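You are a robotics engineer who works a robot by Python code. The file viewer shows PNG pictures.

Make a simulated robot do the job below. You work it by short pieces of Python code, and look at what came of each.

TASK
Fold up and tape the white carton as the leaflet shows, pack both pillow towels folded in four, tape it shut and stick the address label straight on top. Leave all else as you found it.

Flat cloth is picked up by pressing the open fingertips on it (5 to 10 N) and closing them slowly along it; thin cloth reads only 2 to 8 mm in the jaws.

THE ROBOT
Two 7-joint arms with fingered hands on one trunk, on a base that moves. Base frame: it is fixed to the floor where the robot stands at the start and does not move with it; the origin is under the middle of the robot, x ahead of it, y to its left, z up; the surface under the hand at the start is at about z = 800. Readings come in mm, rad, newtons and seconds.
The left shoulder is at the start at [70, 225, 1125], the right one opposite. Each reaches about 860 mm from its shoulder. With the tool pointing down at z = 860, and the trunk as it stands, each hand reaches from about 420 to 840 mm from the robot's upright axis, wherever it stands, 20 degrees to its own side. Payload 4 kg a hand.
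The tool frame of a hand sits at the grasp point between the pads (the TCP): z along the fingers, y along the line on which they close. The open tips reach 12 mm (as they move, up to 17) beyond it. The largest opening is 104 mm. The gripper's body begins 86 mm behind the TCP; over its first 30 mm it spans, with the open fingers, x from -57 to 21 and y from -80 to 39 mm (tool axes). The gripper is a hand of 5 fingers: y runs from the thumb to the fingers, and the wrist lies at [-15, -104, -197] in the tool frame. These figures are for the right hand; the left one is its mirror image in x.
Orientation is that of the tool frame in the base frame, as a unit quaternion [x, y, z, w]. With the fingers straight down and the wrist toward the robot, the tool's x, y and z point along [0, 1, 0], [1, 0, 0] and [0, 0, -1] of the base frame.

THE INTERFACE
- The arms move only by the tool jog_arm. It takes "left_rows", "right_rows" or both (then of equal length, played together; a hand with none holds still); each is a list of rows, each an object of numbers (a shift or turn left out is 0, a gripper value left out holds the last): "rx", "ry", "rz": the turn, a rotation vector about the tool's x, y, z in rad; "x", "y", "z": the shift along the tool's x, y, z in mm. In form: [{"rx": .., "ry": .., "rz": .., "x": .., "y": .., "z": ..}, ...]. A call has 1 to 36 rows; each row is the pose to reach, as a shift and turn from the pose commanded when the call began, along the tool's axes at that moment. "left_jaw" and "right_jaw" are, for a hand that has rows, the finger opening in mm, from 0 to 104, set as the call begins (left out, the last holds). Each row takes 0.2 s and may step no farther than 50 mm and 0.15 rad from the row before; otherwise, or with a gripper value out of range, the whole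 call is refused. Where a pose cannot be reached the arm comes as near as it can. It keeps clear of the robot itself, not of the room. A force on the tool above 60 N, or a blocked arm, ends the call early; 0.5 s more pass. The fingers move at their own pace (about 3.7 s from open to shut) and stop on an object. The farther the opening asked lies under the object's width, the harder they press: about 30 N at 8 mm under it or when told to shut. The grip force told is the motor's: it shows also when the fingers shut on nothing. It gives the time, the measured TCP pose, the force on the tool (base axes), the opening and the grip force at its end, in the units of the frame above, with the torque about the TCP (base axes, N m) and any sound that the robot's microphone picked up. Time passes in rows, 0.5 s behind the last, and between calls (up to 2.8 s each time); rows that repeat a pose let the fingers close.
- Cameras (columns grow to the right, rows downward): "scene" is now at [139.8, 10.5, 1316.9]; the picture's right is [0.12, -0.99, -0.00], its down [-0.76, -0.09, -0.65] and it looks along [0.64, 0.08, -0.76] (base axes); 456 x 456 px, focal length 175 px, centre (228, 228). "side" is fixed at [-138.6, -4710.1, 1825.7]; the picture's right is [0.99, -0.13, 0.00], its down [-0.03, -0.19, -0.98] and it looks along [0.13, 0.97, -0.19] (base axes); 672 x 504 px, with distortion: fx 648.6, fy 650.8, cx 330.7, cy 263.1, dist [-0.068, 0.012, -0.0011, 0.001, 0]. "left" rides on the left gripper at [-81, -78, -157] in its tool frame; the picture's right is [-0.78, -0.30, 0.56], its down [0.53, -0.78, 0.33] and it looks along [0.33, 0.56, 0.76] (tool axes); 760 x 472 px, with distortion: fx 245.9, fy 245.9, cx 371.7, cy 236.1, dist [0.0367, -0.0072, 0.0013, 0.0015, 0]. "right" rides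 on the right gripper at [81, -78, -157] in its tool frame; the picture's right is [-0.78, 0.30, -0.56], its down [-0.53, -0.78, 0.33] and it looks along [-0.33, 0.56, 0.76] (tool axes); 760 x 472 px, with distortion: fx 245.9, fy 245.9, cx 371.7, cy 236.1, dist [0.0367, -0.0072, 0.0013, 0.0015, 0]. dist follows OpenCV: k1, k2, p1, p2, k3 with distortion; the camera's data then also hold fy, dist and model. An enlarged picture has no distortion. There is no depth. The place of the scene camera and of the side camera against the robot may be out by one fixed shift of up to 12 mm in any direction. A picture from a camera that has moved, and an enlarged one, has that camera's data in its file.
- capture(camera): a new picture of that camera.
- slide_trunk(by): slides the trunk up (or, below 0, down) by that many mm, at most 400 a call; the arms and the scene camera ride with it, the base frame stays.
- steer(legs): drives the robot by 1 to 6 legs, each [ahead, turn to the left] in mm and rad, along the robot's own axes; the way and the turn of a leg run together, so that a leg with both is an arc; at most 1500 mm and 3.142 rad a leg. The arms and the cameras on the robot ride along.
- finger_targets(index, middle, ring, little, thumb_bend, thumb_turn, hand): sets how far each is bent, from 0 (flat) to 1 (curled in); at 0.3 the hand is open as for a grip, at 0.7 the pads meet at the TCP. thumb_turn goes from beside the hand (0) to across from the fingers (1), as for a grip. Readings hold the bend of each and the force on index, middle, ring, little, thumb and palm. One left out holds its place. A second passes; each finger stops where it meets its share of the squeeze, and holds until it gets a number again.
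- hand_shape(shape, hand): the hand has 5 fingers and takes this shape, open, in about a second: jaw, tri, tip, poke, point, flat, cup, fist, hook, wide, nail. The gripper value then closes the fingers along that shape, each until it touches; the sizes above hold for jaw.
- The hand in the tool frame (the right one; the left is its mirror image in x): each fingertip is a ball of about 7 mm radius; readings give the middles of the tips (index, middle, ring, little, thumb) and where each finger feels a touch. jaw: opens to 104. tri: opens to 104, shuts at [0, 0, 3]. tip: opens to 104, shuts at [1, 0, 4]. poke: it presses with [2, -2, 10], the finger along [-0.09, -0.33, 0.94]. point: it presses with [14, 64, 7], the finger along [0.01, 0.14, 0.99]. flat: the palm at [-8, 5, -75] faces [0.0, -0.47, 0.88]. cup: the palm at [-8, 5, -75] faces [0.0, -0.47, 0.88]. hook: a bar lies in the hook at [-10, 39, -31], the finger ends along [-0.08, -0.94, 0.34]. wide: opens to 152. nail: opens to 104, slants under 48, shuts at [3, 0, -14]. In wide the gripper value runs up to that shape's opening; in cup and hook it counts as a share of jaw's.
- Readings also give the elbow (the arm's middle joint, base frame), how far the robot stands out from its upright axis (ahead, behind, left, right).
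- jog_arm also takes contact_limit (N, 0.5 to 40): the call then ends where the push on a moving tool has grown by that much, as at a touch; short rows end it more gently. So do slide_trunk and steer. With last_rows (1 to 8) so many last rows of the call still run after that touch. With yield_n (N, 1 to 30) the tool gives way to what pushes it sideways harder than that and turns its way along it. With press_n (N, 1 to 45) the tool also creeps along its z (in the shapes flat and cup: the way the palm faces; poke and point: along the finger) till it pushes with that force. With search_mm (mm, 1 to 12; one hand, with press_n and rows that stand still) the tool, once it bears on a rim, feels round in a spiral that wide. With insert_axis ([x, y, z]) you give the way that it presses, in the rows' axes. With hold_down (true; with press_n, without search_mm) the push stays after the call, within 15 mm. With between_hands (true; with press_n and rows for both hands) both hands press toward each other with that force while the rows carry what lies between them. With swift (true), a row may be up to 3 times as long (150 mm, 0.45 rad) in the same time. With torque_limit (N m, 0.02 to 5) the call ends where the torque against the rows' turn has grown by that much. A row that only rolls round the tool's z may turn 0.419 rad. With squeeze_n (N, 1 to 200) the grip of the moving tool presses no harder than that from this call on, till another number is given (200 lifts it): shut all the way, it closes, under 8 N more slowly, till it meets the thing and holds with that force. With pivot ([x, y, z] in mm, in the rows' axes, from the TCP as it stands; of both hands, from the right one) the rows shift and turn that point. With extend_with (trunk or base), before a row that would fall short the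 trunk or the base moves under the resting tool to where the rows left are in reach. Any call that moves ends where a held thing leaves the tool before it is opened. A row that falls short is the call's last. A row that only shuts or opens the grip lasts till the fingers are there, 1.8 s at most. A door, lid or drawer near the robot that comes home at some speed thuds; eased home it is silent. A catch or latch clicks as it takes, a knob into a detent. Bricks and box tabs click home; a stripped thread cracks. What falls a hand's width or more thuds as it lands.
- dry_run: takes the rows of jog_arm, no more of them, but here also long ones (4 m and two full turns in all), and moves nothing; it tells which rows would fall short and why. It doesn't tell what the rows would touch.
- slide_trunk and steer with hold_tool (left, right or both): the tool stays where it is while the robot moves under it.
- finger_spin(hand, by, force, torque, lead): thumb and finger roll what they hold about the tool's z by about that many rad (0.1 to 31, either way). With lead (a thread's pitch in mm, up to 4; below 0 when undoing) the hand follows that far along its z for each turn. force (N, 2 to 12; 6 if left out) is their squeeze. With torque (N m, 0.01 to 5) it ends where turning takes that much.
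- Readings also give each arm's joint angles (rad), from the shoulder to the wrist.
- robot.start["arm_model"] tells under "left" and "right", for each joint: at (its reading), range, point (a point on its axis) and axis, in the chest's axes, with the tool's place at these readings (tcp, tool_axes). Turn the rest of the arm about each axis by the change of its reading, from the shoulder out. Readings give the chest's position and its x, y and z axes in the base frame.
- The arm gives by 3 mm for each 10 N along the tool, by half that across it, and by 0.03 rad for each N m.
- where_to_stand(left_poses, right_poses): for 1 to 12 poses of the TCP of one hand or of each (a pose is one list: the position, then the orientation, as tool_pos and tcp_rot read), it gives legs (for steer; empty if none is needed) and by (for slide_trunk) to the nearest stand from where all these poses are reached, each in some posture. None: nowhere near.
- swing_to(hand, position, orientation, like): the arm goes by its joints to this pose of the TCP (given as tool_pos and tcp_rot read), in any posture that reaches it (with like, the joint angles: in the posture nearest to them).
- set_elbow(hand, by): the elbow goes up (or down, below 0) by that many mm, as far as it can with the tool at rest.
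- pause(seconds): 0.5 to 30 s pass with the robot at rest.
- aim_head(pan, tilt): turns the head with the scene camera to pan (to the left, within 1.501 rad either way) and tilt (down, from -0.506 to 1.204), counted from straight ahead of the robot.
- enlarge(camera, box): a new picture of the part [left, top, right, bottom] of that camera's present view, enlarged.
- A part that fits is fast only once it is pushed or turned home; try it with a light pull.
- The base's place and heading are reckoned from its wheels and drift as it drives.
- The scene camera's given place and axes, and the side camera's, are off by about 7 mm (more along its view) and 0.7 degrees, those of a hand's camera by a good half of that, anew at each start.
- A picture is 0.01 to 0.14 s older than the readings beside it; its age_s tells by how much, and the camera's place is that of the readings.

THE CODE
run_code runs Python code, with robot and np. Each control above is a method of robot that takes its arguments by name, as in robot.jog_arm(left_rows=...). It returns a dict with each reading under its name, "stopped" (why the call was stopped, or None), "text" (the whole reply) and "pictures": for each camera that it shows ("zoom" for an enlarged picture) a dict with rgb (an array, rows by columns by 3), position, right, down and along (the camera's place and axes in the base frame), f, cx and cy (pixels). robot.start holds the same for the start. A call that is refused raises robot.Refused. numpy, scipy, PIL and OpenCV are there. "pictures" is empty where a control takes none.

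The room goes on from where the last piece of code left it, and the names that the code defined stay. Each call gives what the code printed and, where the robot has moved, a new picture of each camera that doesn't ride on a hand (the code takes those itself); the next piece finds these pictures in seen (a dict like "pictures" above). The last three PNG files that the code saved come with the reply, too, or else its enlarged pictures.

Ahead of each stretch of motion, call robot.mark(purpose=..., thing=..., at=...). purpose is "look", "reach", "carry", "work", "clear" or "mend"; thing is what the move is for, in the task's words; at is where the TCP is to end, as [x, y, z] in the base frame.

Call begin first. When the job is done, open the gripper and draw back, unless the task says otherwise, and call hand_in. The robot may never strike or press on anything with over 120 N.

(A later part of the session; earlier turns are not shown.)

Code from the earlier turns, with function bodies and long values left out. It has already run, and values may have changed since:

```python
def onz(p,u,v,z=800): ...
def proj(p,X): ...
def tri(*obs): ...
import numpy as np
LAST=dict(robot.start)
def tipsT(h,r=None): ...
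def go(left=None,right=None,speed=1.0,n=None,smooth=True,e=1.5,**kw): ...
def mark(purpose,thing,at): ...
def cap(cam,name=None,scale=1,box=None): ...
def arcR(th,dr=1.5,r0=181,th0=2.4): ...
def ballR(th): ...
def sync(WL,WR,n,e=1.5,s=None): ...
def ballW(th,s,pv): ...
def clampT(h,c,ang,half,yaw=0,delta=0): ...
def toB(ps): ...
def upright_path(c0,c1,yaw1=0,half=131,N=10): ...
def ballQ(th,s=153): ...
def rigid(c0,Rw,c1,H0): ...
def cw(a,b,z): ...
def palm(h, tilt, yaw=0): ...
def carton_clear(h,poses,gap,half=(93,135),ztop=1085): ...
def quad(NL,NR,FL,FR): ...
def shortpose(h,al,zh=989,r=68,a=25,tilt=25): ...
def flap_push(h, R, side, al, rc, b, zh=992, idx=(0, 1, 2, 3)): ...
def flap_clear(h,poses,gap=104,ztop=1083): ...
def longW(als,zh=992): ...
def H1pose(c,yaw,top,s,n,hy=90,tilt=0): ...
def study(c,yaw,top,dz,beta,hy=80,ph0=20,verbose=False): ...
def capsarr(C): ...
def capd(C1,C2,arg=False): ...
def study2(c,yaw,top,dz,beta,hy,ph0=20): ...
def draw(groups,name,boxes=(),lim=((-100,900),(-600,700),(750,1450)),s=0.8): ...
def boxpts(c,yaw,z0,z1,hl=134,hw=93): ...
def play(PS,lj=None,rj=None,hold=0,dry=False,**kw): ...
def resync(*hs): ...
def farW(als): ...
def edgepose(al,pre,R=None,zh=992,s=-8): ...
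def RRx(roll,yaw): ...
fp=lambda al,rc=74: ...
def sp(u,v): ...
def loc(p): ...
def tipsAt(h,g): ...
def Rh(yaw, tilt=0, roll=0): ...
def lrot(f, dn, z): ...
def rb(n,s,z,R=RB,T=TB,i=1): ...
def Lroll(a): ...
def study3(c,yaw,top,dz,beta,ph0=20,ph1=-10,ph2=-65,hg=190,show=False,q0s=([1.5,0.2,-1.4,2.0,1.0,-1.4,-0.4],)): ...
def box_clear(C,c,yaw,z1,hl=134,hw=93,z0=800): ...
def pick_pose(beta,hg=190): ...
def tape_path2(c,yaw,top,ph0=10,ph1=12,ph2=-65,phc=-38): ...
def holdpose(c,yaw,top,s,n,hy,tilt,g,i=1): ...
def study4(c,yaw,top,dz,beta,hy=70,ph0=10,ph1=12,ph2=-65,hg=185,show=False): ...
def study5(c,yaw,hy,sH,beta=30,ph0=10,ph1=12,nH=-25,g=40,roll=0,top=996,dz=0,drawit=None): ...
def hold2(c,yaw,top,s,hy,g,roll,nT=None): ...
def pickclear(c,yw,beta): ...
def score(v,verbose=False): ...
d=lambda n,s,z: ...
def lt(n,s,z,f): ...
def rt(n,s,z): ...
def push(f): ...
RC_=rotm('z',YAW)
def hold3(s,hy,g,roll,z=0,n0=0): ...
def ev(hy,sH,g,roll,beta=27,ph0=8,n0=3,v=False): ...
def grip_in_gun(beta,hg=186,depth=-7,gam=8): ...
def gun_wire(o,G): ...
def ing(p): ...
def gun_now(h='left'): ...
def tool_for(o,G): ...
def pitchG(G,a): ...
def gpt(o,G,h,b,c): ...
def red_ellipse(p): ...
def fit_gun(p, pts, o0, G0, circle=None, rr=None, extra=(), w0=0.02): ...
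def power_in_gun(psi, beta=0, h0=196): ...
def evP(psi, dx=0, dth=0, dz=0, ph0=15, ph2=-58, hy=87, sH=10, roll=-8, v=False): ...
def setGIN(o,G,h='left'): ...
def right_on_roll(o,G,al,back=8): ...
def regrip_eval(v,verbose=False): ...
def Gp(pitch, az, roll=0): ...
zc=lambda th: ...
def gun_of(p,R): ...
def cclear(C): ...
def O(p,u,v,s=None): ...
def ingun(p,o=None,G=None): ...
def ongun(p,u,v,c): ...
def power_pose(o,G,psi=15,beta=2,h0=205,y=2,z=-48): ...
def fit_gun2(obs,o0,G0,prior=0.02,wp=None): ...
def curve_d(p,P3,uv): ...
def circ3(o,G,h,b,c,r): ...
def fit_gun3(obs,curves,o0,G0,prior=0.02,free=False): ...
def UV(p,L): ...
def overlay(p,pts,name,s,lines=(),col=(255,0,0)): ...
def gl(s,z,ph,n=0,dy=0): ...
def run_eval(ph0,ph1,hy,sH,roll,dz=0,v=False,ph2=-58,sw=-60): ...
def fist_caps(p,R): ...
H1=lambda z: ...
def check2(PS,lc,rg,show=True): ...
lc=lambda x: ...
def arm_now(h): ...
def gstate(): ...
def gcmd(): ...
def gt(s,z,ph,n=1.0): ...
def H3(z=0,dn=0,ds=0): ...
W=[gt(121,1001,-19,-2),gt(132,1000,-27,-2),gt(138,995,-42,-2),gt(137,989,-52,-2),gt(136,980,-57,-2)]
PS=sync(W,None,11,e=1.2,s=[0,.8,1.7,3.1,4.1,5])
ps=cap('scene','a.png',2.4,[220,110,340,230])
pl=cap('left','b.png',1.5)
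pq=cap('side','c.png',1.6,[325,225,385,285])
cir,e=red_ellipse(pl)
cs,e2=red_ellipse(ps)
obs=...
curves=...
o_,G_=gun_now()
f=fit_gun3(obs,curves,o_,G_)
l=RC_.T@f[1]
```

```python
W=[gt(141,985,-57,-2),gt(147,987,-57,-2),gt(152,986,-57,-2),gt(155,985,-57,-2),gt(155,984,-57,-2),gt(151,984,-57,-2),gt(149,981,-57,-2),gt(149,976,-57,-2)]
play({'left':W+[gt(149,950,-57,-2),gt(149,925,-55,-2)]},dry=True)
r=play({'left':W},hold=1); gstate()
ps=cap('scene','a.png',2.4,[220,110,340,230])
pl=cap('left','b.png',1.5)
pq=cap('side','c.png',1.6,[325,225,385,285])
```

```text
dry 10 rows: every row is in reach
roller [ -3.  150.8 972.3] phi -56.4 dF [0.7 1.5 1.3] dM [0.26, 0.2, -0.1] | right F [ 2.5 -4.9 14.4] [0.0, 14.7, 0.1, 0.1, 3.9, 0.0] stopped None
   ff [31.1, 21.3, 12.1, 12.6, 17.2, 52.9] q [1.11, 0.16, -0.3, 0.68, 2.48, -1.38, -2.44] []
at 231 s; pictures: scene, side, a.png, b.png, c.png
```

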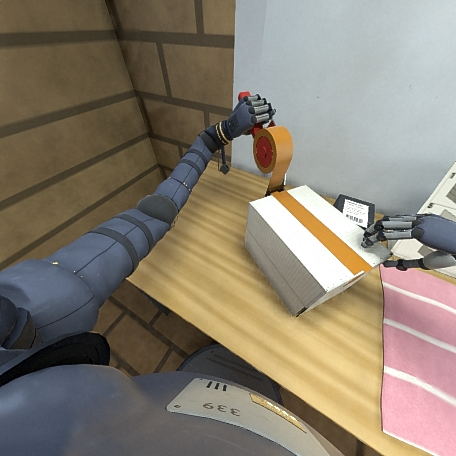

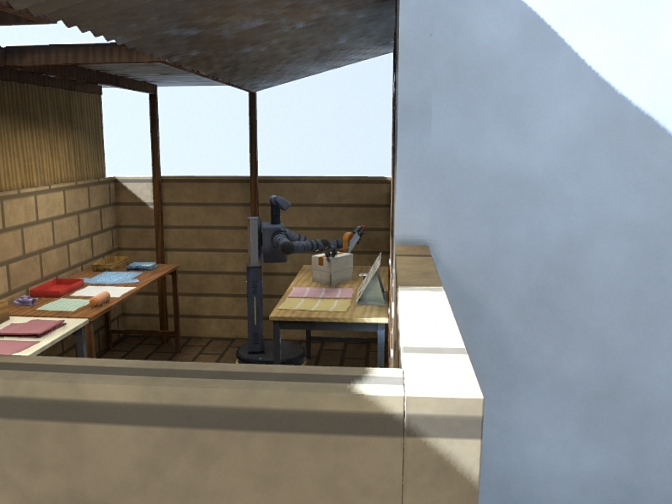

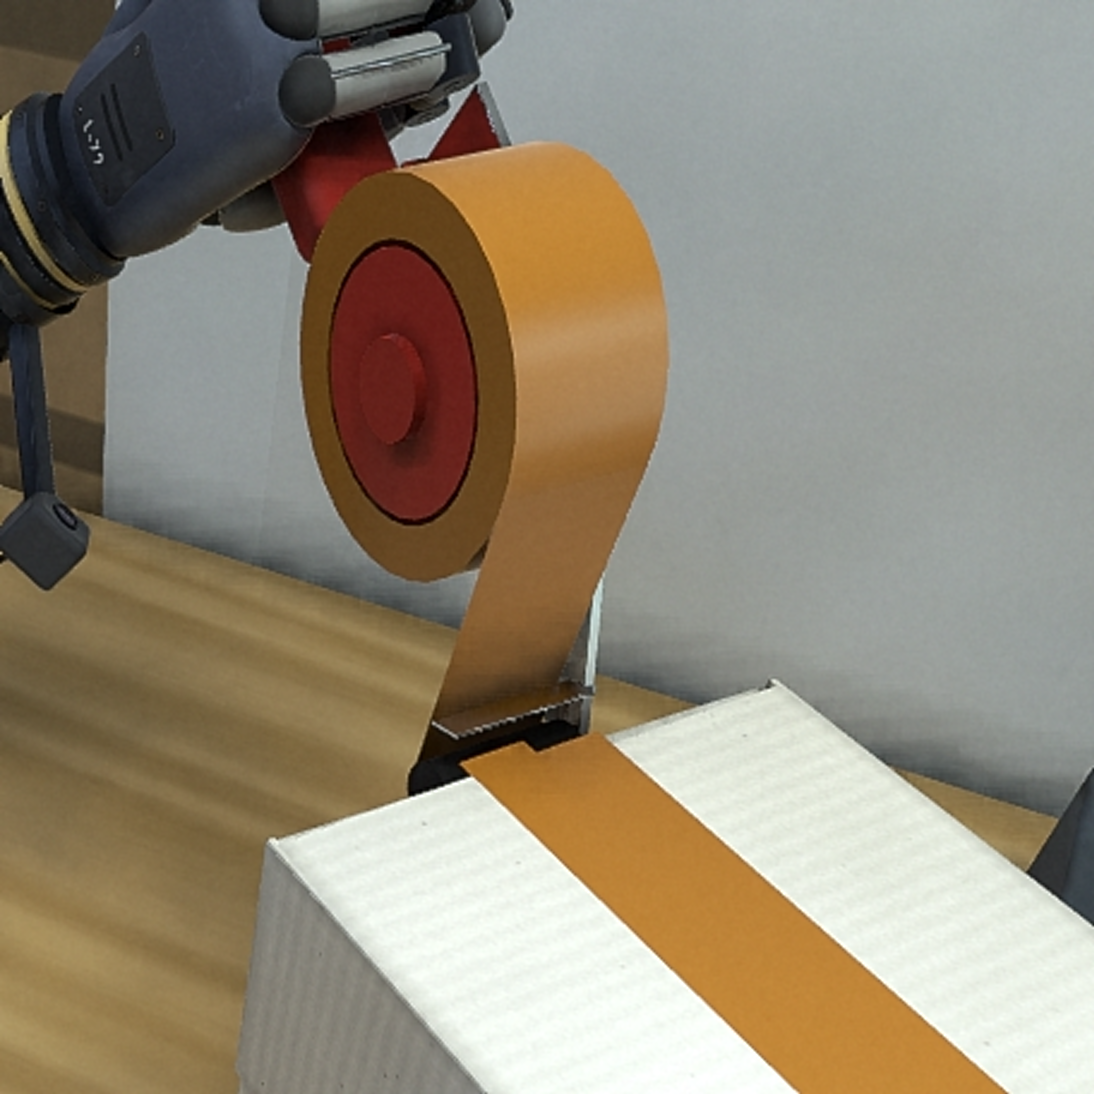

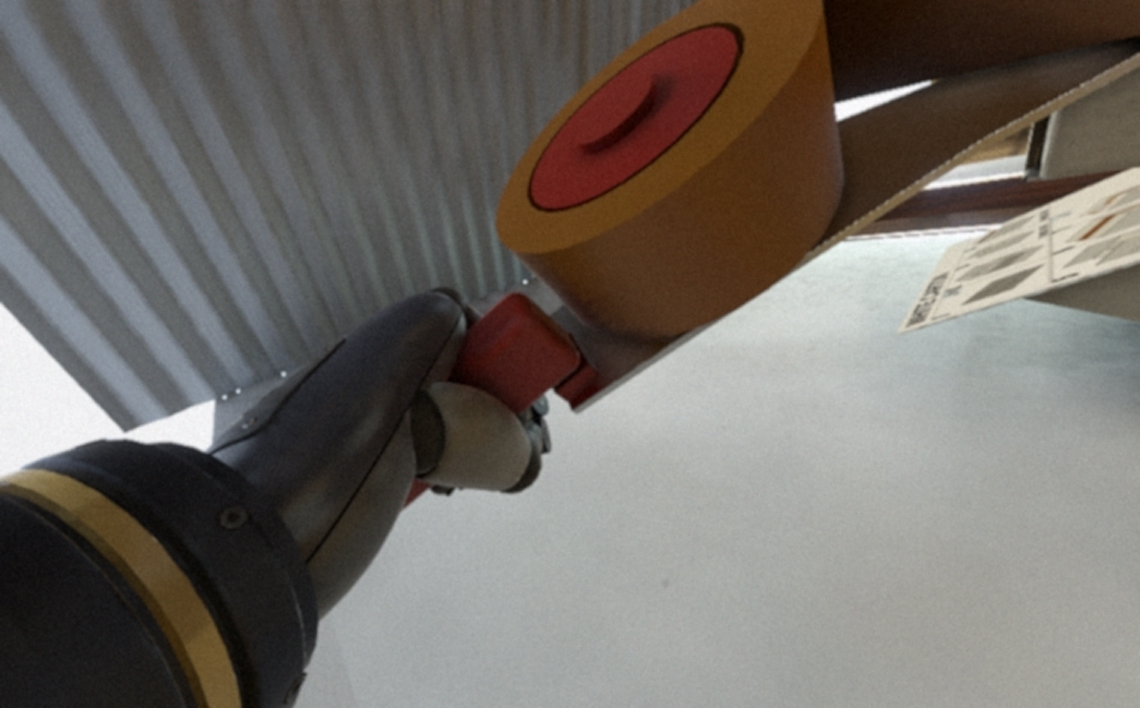

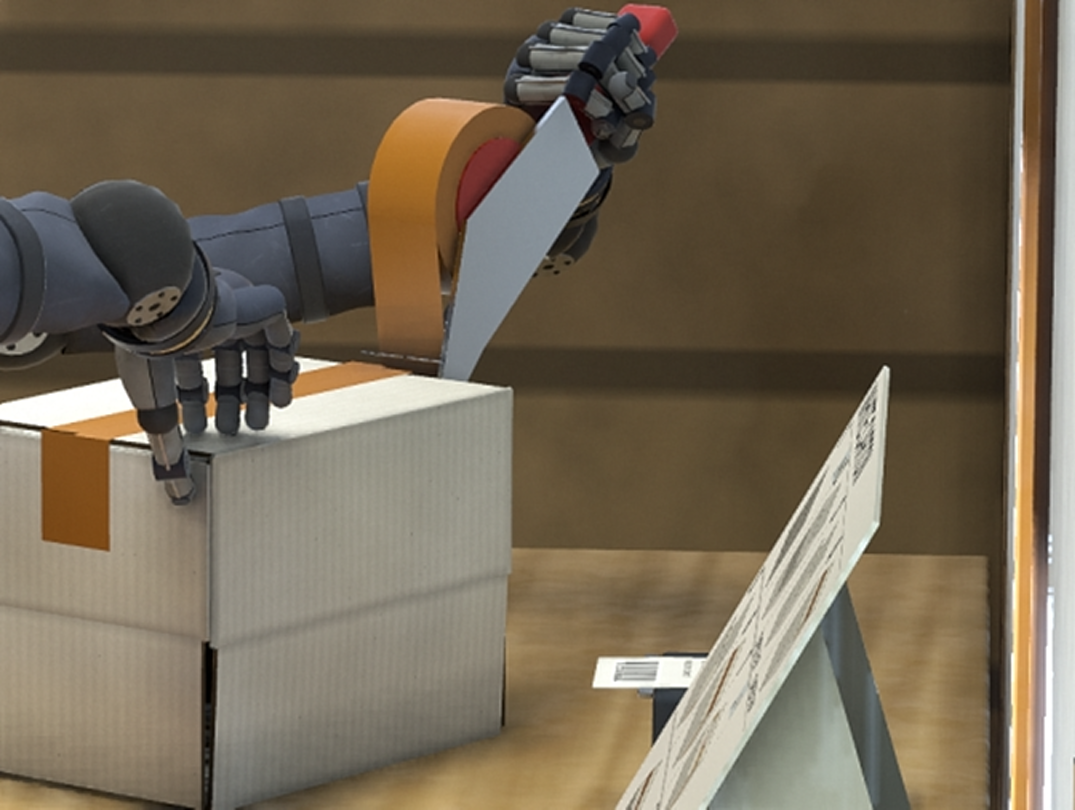

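```python
import inspect
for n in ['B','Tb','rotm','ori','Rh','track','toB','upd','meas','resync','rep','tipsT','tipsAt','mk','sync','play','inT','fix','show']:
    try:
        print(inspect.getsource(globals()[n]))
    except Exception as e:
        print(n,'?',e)
print(LAST['text'])
gstate(); print(gcmd())
```

```text
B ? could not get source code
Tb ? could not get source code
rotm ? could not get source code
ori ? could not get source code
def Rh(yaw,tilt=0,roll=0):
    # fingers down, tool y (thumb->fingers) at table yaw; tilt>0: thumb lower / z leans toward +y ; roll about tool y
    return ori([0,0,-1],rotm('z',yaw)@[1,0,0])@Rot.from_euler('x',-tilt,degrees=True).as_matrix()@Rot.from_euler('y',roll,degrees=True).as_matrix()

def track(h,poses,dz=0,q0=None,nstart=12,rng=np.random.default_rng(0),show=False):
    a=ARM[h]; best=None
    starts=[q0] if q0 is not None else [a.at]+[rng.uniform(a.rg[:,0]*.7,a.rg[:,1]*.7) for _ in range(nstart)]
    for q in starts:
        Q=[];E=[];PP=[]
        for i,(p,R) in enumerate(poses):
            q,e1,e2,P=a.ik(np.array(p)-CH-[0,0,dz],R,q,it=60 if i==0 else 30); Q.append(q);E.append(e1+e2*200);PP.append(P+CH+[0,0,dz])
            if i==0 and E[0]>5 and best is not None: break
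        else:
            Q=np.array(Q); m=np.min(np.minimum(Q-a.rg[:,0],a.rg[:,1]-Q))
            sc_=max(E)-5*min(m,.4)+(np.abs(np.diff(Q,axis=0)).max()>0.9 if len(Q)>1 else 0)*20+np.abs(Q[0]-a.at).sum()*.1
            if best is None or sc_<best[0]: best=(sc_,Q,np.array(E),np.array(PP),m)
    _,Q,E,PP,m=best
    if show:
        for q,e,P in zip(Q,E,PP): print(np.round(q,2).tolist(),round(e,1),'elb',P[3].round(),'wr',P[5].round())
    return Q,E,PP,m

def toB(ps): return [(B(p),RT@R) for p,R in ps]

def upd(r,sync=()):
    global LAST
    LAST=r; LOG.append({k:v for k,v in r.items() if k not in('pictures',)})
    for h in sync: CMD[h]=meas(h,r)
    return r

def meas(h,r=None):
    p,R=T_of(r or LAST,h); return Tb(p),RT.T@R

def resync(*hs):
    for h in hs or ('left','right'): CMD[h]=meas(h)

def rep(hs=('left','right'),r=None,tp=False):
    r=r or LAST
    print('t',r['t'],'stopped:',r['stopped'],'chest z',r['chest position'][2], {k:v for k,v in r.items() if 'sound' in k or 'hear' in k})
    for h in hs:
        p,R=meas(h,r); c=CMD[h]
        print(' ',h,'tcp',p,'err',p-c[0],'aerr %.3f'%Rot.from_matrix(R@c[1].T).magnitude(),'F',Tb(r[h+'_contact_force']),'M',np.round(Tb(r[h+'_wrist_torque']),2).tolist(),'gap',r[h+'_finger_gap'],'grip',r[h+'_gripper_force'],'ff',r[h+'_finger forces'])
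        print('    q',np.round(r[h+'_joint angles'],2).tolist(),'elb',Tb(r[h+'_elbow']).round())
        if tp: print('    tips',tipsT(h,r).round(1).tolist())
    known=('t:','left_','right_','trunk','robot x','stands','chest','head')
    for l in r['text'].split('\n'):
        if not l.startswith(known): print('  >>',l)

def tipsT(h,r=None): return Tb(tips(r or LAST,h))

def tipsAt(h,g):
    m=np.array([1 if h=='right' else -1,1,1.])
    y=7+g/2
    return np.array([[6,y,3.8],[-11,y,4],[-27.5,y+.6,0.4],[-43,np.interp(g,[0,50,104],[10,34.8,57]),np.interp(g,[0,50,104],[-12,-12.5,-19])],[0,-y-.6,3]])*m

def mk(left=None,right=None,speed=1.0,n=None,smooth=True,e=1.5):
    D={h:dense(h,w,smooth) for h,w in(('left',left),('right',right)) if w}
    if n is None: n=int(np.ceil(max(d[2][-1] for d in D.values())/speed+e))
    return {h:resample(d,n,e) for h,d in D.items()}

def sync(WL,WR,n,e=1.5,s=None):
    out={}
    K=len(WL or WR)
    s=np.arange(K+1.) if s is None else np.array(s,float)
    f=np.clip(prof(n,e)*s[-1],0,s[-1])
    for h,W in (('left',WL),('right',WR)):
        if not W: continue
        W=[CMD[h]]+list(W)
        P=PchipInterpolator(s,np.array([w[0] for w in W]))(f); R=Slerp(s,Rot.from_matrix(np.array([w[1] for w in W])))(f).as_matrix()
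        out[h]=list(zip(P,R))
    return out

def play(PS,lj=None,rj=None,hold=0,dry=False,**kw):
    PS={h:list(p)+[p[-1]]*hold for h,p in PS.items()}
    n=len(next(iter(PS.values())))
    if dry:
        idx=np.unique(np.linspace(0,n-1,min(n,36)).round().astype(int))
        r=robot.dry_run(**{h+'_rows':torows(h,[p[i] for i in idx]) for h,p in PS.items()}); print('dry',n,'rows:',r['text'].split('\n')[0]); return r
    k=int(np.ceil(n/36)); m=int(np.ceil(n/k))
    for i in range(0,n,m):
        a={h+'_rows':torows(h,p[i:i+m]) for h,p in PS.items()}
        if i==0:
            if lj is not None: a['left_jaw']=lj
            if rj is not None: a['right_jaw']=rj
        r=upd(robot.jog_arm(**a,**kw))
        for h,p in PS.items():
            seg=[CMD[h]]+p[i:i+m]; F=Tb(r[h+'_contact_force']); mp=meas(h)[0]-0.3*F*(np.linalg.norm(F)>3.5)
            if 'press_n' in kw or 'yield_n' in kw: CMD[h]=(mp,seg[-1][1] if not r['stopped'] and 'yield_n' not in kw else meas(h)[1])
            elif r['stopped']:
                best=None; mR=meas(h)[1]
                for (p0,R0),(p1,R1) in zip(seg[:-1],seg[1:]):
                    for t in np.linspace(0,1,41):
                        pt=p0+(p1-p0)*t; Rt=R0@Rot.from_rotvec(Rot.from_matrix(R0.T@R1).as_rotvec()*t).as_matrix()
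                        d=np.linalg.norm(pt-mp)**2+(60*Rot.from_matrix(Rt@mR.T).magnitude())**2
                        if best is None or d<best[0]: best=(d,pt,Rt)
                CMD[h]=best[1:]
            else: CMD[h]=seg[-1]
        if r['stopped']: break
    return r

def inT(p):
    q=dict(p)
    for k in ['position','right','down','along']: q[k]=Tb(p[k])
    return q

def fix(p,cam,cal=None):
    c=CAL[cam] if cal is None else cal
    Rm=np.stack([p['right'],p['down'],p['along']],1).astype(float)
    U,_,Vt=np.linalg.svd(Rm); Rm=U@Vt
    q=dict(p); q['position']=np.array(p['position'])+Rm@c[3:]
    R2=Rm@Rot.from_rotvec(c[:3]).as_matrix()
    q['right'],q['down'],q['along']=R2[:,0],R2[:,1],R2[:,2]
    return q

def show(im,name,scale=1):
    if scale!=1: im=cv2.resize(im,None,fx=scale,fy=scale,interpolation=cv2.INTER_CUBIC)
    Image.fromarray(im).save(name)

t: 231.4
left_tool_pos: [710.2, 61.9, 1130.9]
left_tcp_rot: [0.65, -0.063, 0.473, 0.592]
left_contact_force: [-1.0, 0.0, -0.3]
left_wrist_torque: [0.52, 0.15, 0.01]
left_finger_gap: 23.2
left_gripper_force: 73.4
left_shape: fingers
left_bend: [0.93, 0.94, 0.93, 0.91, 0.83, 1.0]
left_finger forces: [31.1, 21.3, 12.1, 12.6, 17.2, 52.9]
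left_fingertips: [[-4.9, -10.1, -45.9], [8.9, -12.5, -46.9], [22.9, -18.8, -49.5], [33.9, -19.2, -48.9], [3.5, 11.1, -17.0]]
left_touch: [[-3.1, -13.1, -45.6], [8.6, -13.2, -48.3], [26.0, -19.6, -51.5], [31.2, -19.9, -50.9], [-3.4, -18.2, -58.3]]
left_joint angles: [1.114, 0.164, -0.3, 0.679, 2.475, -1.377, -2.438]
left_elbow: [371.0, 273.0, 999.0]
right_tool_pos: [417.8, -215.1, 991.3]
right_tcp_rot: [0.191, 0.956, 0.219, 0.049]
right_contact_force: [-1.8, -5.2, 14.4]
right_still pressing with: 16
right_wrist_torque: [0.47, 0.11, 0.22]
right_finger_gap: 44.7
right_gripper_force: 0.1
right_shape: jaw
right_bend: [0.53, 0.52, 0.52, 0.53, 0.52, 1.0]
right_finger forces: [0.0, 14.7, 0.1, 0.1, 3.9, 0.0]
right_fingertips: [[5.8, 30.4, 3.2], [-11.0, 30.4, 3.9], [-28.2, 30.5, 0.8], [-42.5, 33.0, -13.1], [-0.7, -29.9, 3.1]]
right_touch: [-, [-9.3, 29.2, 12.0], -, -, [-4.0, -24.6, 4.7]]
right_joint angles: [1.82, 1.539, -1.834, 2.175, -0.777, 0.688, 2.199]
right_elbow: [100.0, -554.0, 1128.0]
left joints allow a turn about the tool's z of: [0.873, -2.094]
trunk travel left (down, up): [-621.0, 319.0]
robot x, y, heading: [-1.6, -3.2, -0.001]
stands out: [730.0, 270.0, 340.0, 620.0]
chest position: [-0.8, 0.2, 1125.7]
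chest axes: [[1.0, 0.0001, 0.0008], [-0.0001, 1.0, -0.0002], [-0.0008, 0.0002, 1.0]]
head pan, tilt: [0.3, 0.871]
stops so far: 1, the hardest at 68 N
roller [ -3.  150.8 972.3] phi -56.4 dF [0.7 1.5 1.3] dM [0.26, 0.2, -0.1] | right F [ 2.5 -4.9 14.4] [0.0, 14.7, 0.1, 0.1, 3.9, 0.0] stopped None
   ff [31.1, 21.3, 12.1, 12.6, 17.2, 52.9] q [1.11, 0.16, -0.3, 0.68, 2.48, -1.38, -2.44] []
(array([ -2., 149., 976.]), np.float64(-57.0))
at 231 s; pictures: none, as the robot has not moved
```

```python
pl=cap('left','l.png',1.5); pr=cap('right','r.png',1.5); ps=cap('scene','s.png',2.4)
```

```text
at 231 s; pictures: l.png, r.png, s.png
```

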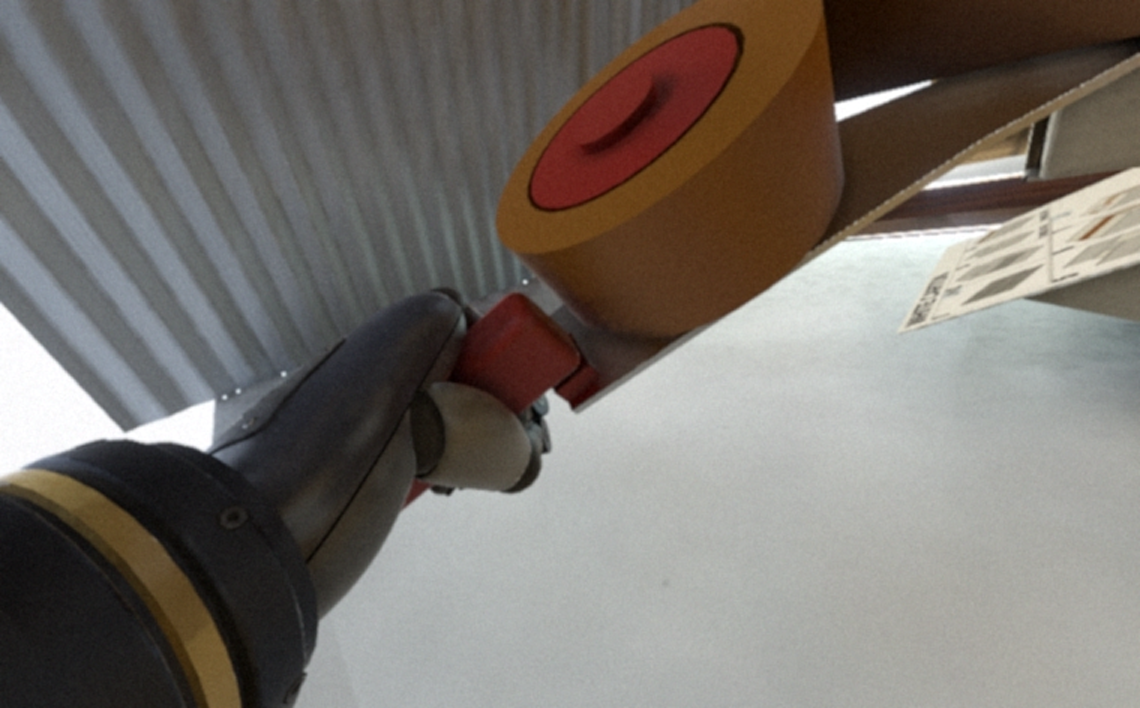

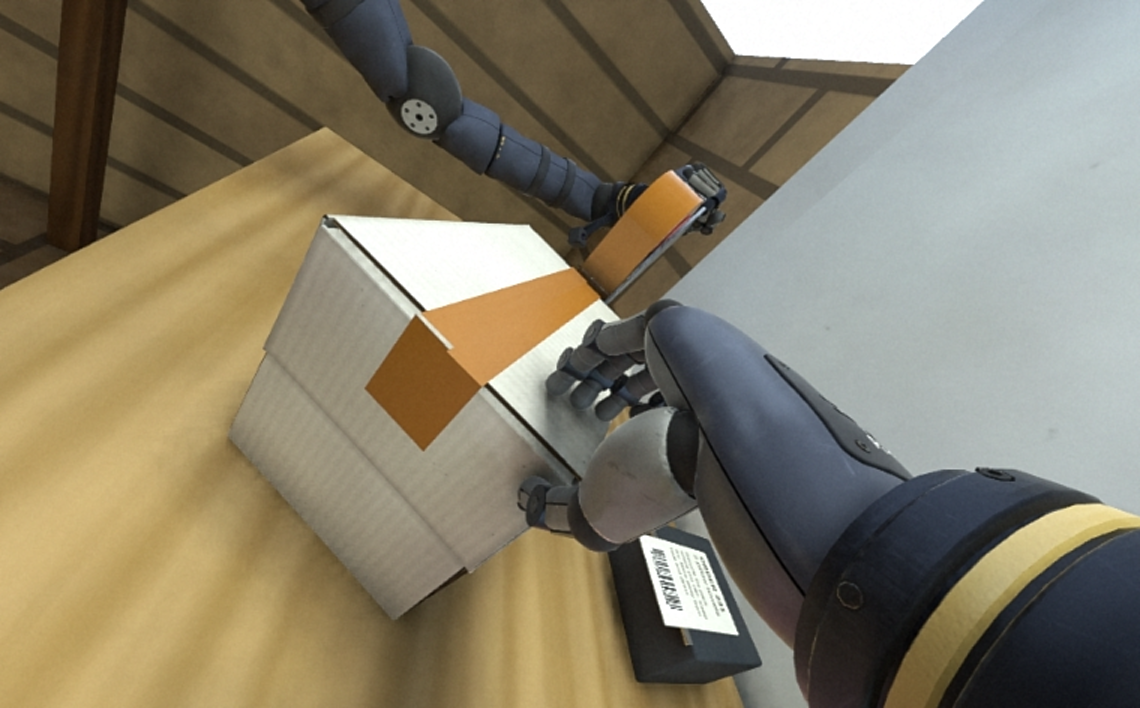

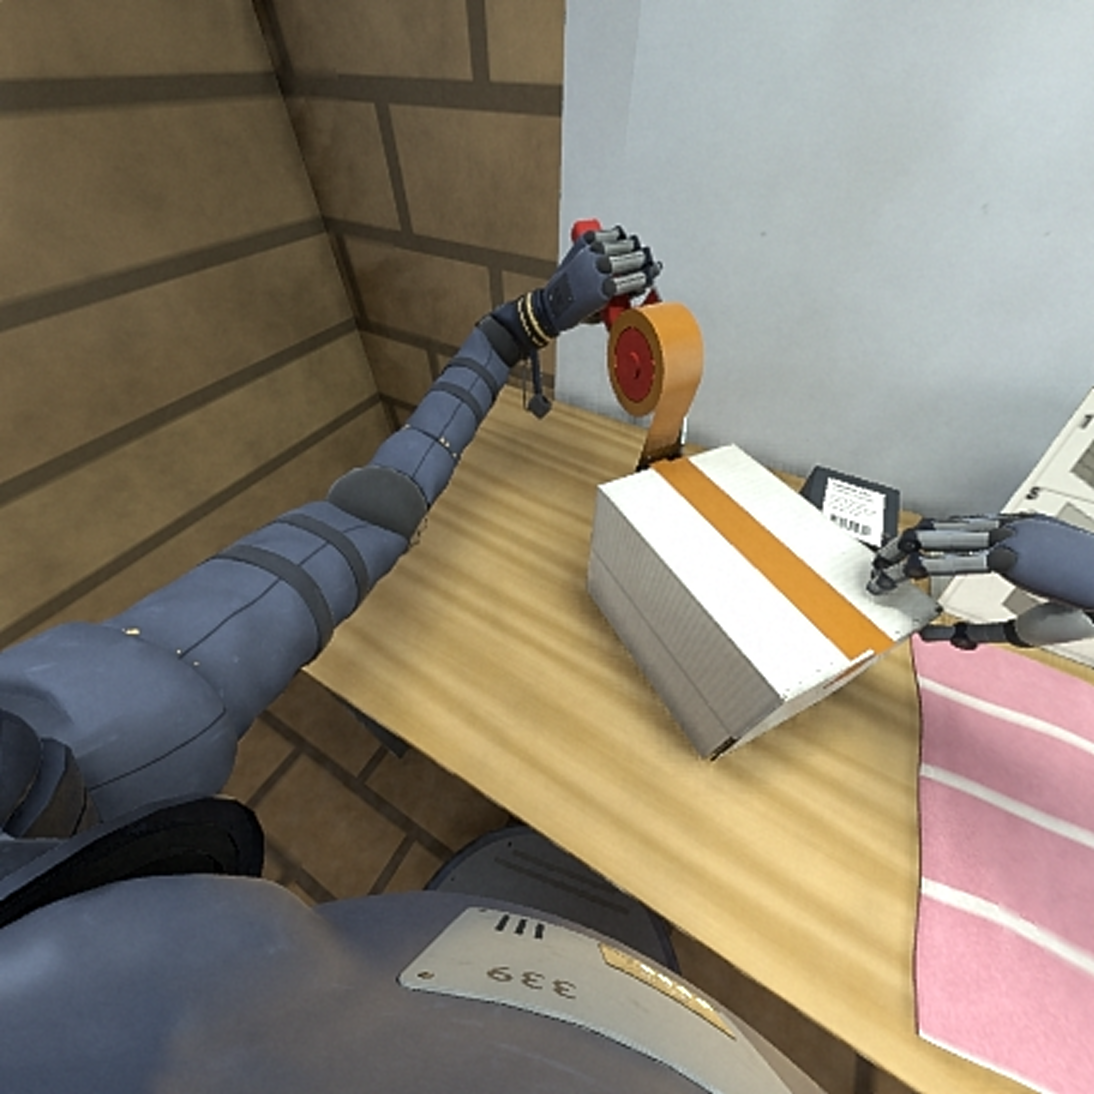

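```python
pd=cap('side'); 
o,G=gun_now()
c=proj(pd,o)[0]; print(c)
zs=cap('side','zs.png',1.6,box=[c[0]-40,c[1]-45,c[0]+40,c[1]+15])
c=proj(pr,gpt(o,G,90,30,0))[0]; print(c)
zr=cap('right','zr.png',1.6,box=[c[0]-75,c[1]-55,c[0]+75,c[1]+55]); zr['S']=1.6
c=proj(ps,gpt(o,G,110,30,0))[0]; print(c)
zc=cap('scene','zc.png',2.4,box=[c[0]-62,c[1]-62,c[0]+62,c[1]+62])
print(zs['raw']['rgb'].shape,zr['raw']['rgb'].shape,zc['raw']['rgb'].shape)
```

```text
[344.6 254.8]
[420.7 166.1]
[264.4 155.1]
(506, 672, 3) (473, 760, 3) (456, 456, 3)
at 231 s; pictures: zs.png, zr.png, zc.png
```

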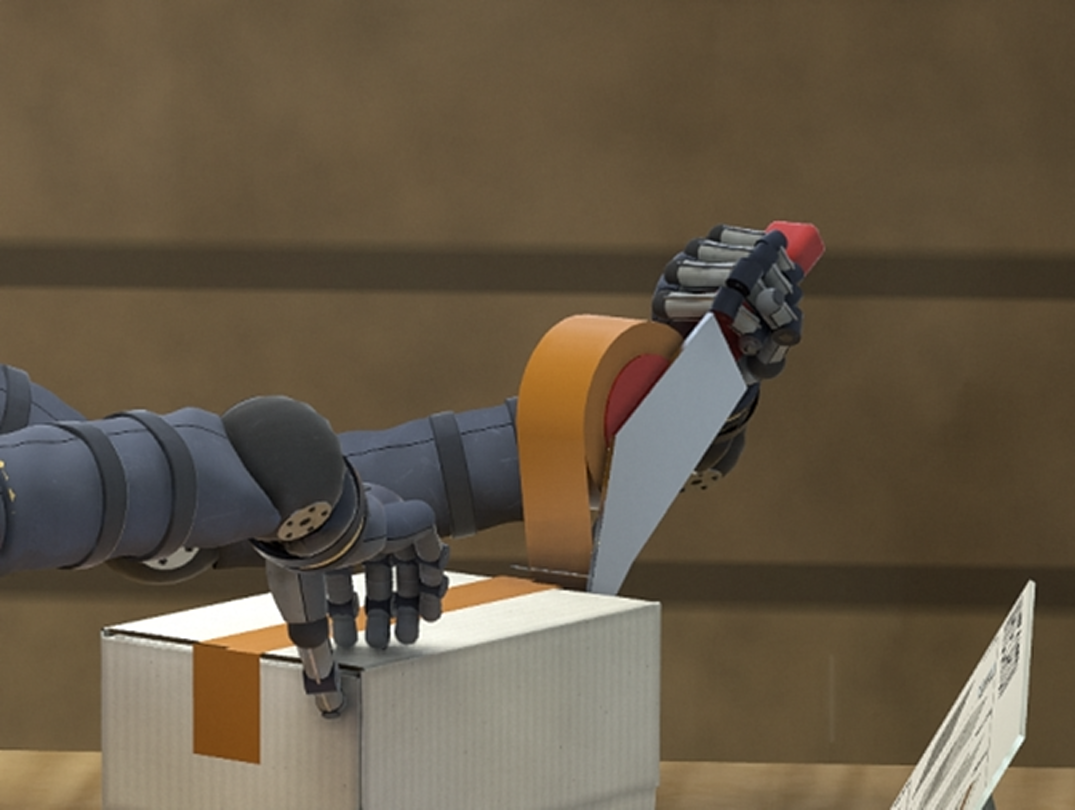

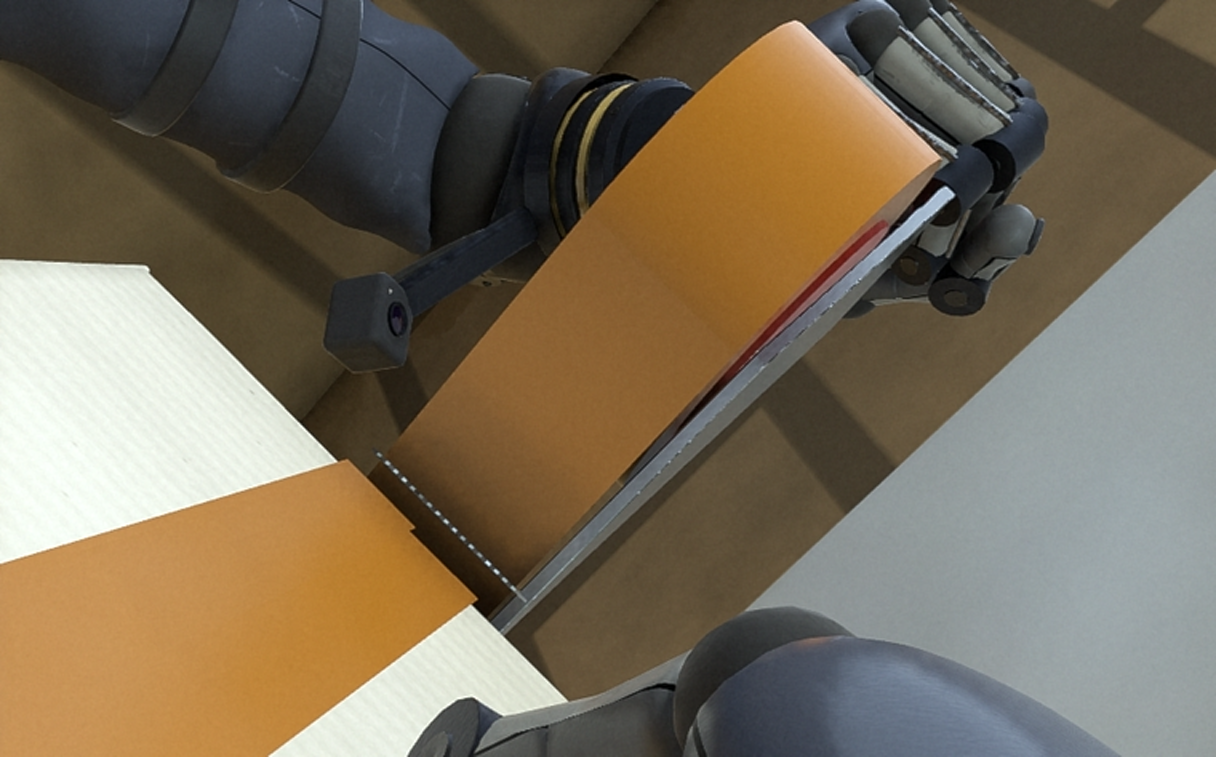

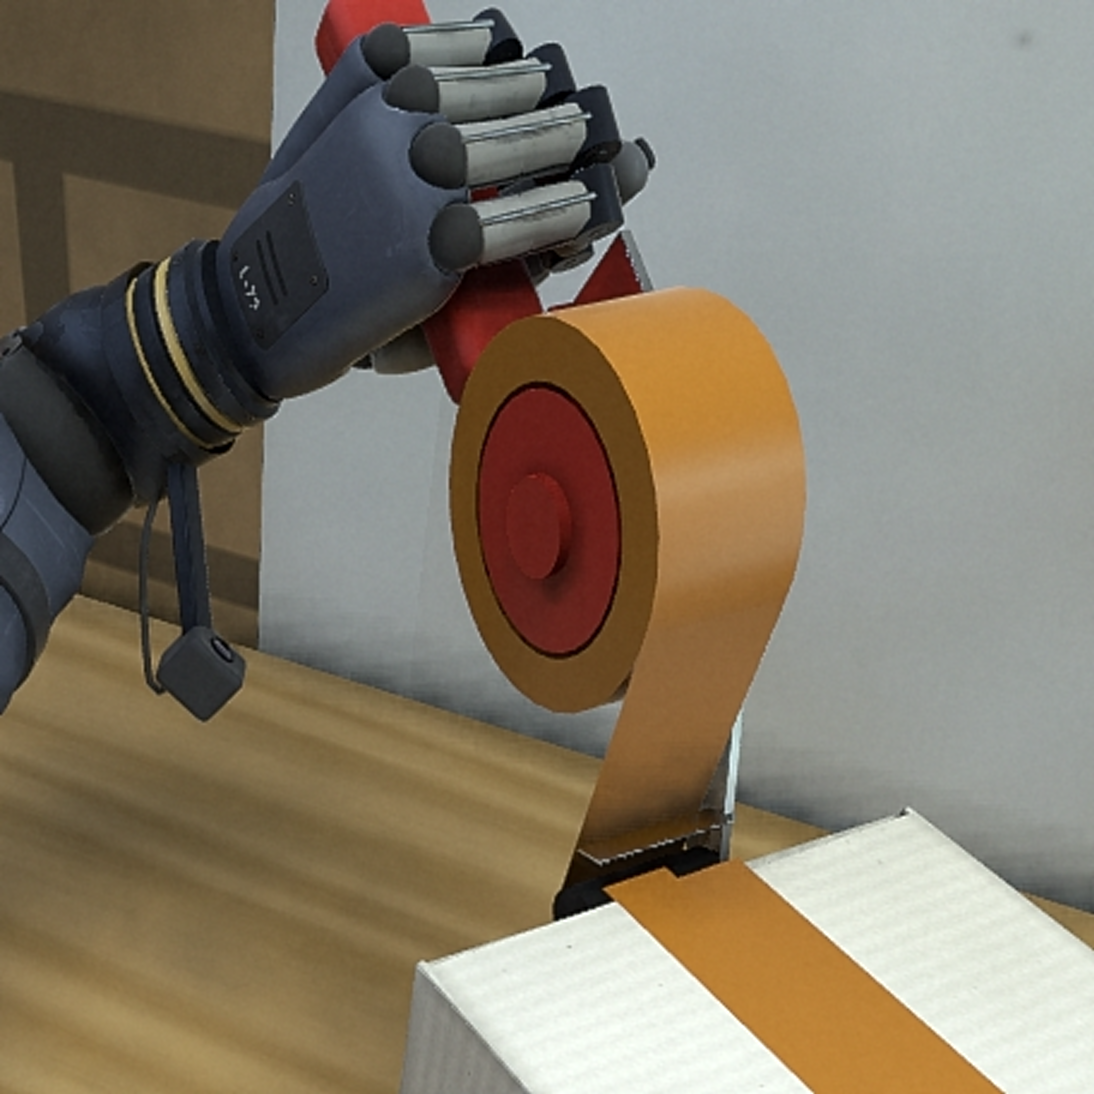

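```python
zc['S']=2.4; zs['S']=1.6
b1,e1=tri(O(zr,378,454),O(zc,602,864),O(zs,512,567)); b2,e2=tri(O(zr,526,601),O(zc,728,822),O(zs,587,577))
print(loc(b1).round(1),e1,loc(b2).round(1),e2)
print('model',loc(gpt(o,G,12,25,26)).round(1),loc(gpt(o,G,12,25,-26)).round(1))
for nm,a,b,c in (('farL',(148,266),(421,962),None),('farR',None,(908,810),(659,603))):
    obs=[O(q,*x) for q,x in ((zr,a),(zc,b),(zs,c)) if x]
    X,e=tri(*obs); print(nm,loc(X).round(1),e)
for nm,a,b,c in (('tapeL',(348,460),(604,888),(497,576)),('tapeR',(477,600),(742,859),(560,589))):
    obs=[O(q,*x) for q,x in ((zr,a),(zc,b),(zs,c)) if x]
    X,e=tri(*obs); print(nm,loc(X).round(1),e)
P,L=gun_wire(o,G); overlay(zc,P,'a.png',2.4,L); overlay(zs,P,'b.png',1.6,L)
```

```text
[-26.  147.  999.5] [2.7, 1.1, 2.1] [ 25.3 149.5 998.6] [2.3, 1.7, 1.6]
model [-29.2 147.2 999.6] [ 22.8 146.8 999.9]
farL [-98.5 131.9 998. ] [0.1, 0.1]
farR [ 89.3 133.7 992.3] [0.4, 0.4]
tapeL [-29.6 139.4 995.5] [2.2, 1.0, 2.0]
tapeR [ 18.6 134.  994.5] [2.9, 1.5, 2.5]
at 231 s; pictures: a.png, b.png
```

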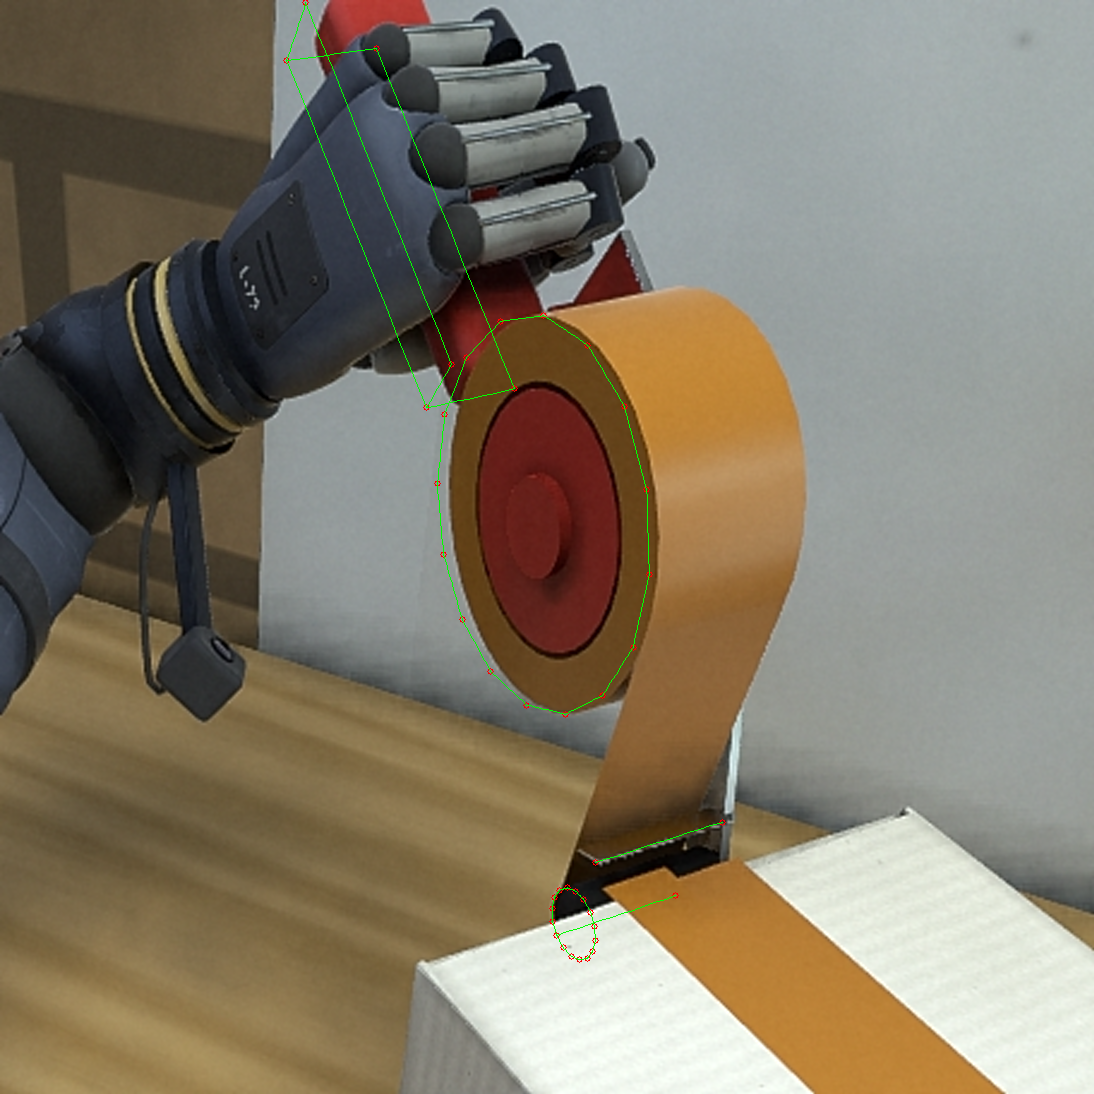

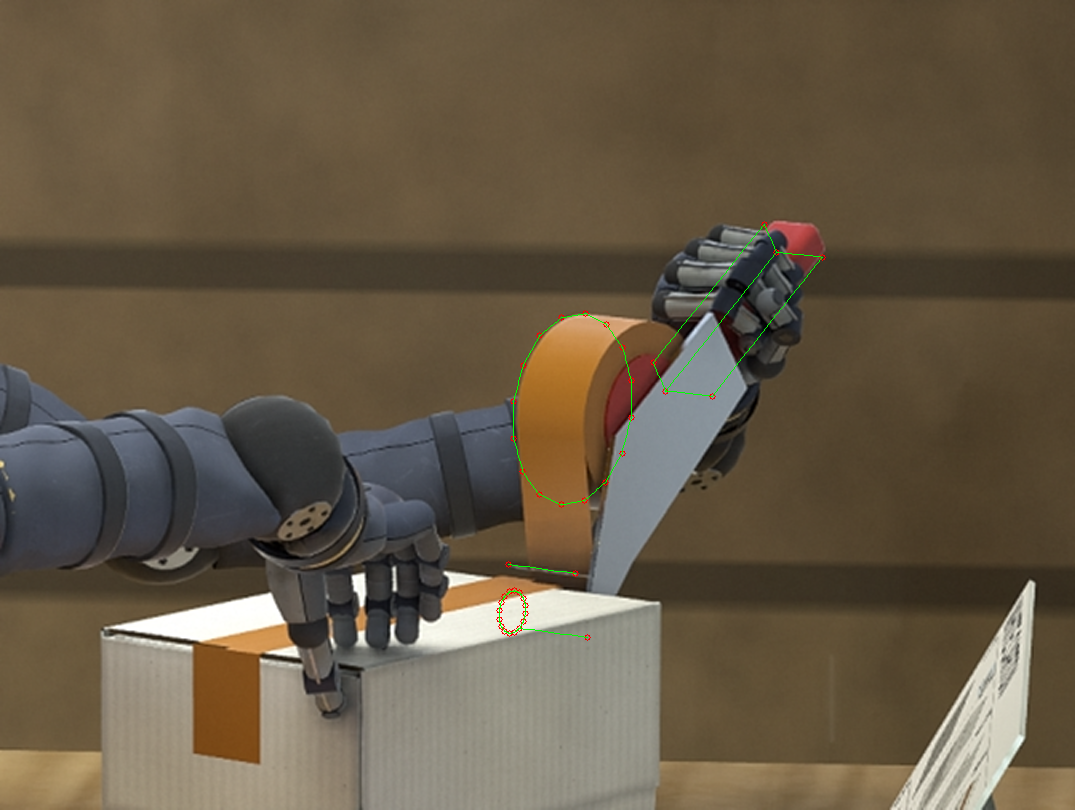

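```python
print([loc(t).round(0).tolist() for t in tipsT('right')])
W=[gt(146,983,-57,-4),gt(141,985,-57,-4)]
mark('work','tape',W[-1][0])
go(left=W,n=4,hold=2); gstate()
```

```text
[[49.0, -91.0, 1002.0], [64.0, -84.0, 1001.0], [80.0, -78.0, 1004.0], [94.0, -76.0, 1018.0], [77.0, -138.0, 975.0]]
roller [ -5.  145.7 979.6] phi -55.8 dF [2.6 5.  0.8] dM [0.64, 0.0, -0.33] | right F [ 1.2 -6.1 14.4] [0.0, 13.1, 0.0, 0.0, 4.8, 0.0] stopped None
   ff [31.7, 23.1, 11.6, 12.0, 20.4, 51.3] q [1.09, 0.18, -0.3, 0.76, 2.46, -1.33, -2.41] ['heard: rip']
at 233 s; pictures: scene, side
```

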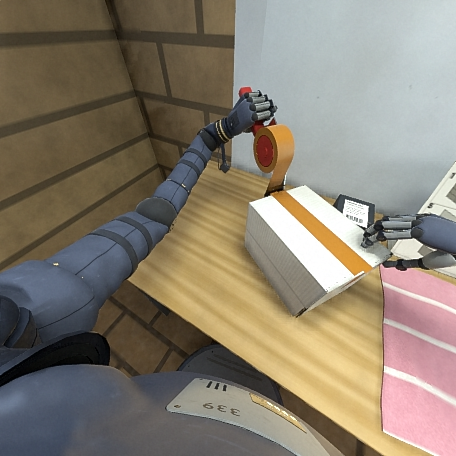

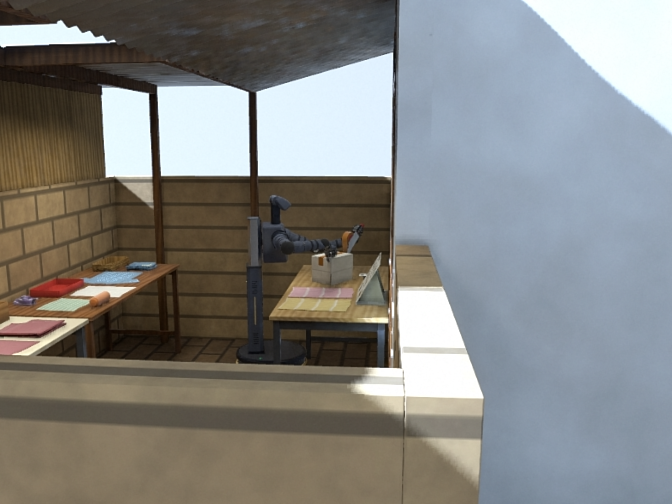

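```python
W=[gt(139.5,975,-57,-4),gt(139,955,-57,-4),gt(139,937,-57,-4)]
mark('work','tape',W[-1][0])
go(left=W,n=10,hold=2); gstate()
o,G=gun_now(); pd=cap('side'); ps=cap('scene'); pr=cap('right')
c=proj(pd,o)[0]; zs=cap('side','zs.png',1.6,box=[c[0]-45,c[1]-45,c[0]+35,c[1]+15])
c=proj(ps,gpt(o,G,60,30,0))[0]; zc=cap('scene','zc.png',2.4,box=[c[0]-55,c[1]-50,c[0]+105,c[1]+110])
pl=cap('left','l.png',1.5)
```

```text
roller [ -6.8 144.7 933.1] phi -55.8 dF [1.2 6.3 4.9] dM [0.98, 0.32, -0.27] | right F [ 2.2 -6.1 14.9] [0.0, 15.6, 0.0, 0.1, 4.2, 0.0] stopped None
   ff [31.4, 23.0, 11.5, 12.1, 21.2, 51.4] q [1.04, 0.16, -0.28, 0.7, 2.44, -1.41, -2.48] ['heard: rip']
at 235 s; pictures: scene, side, zs.png, zc.png, l.png
```

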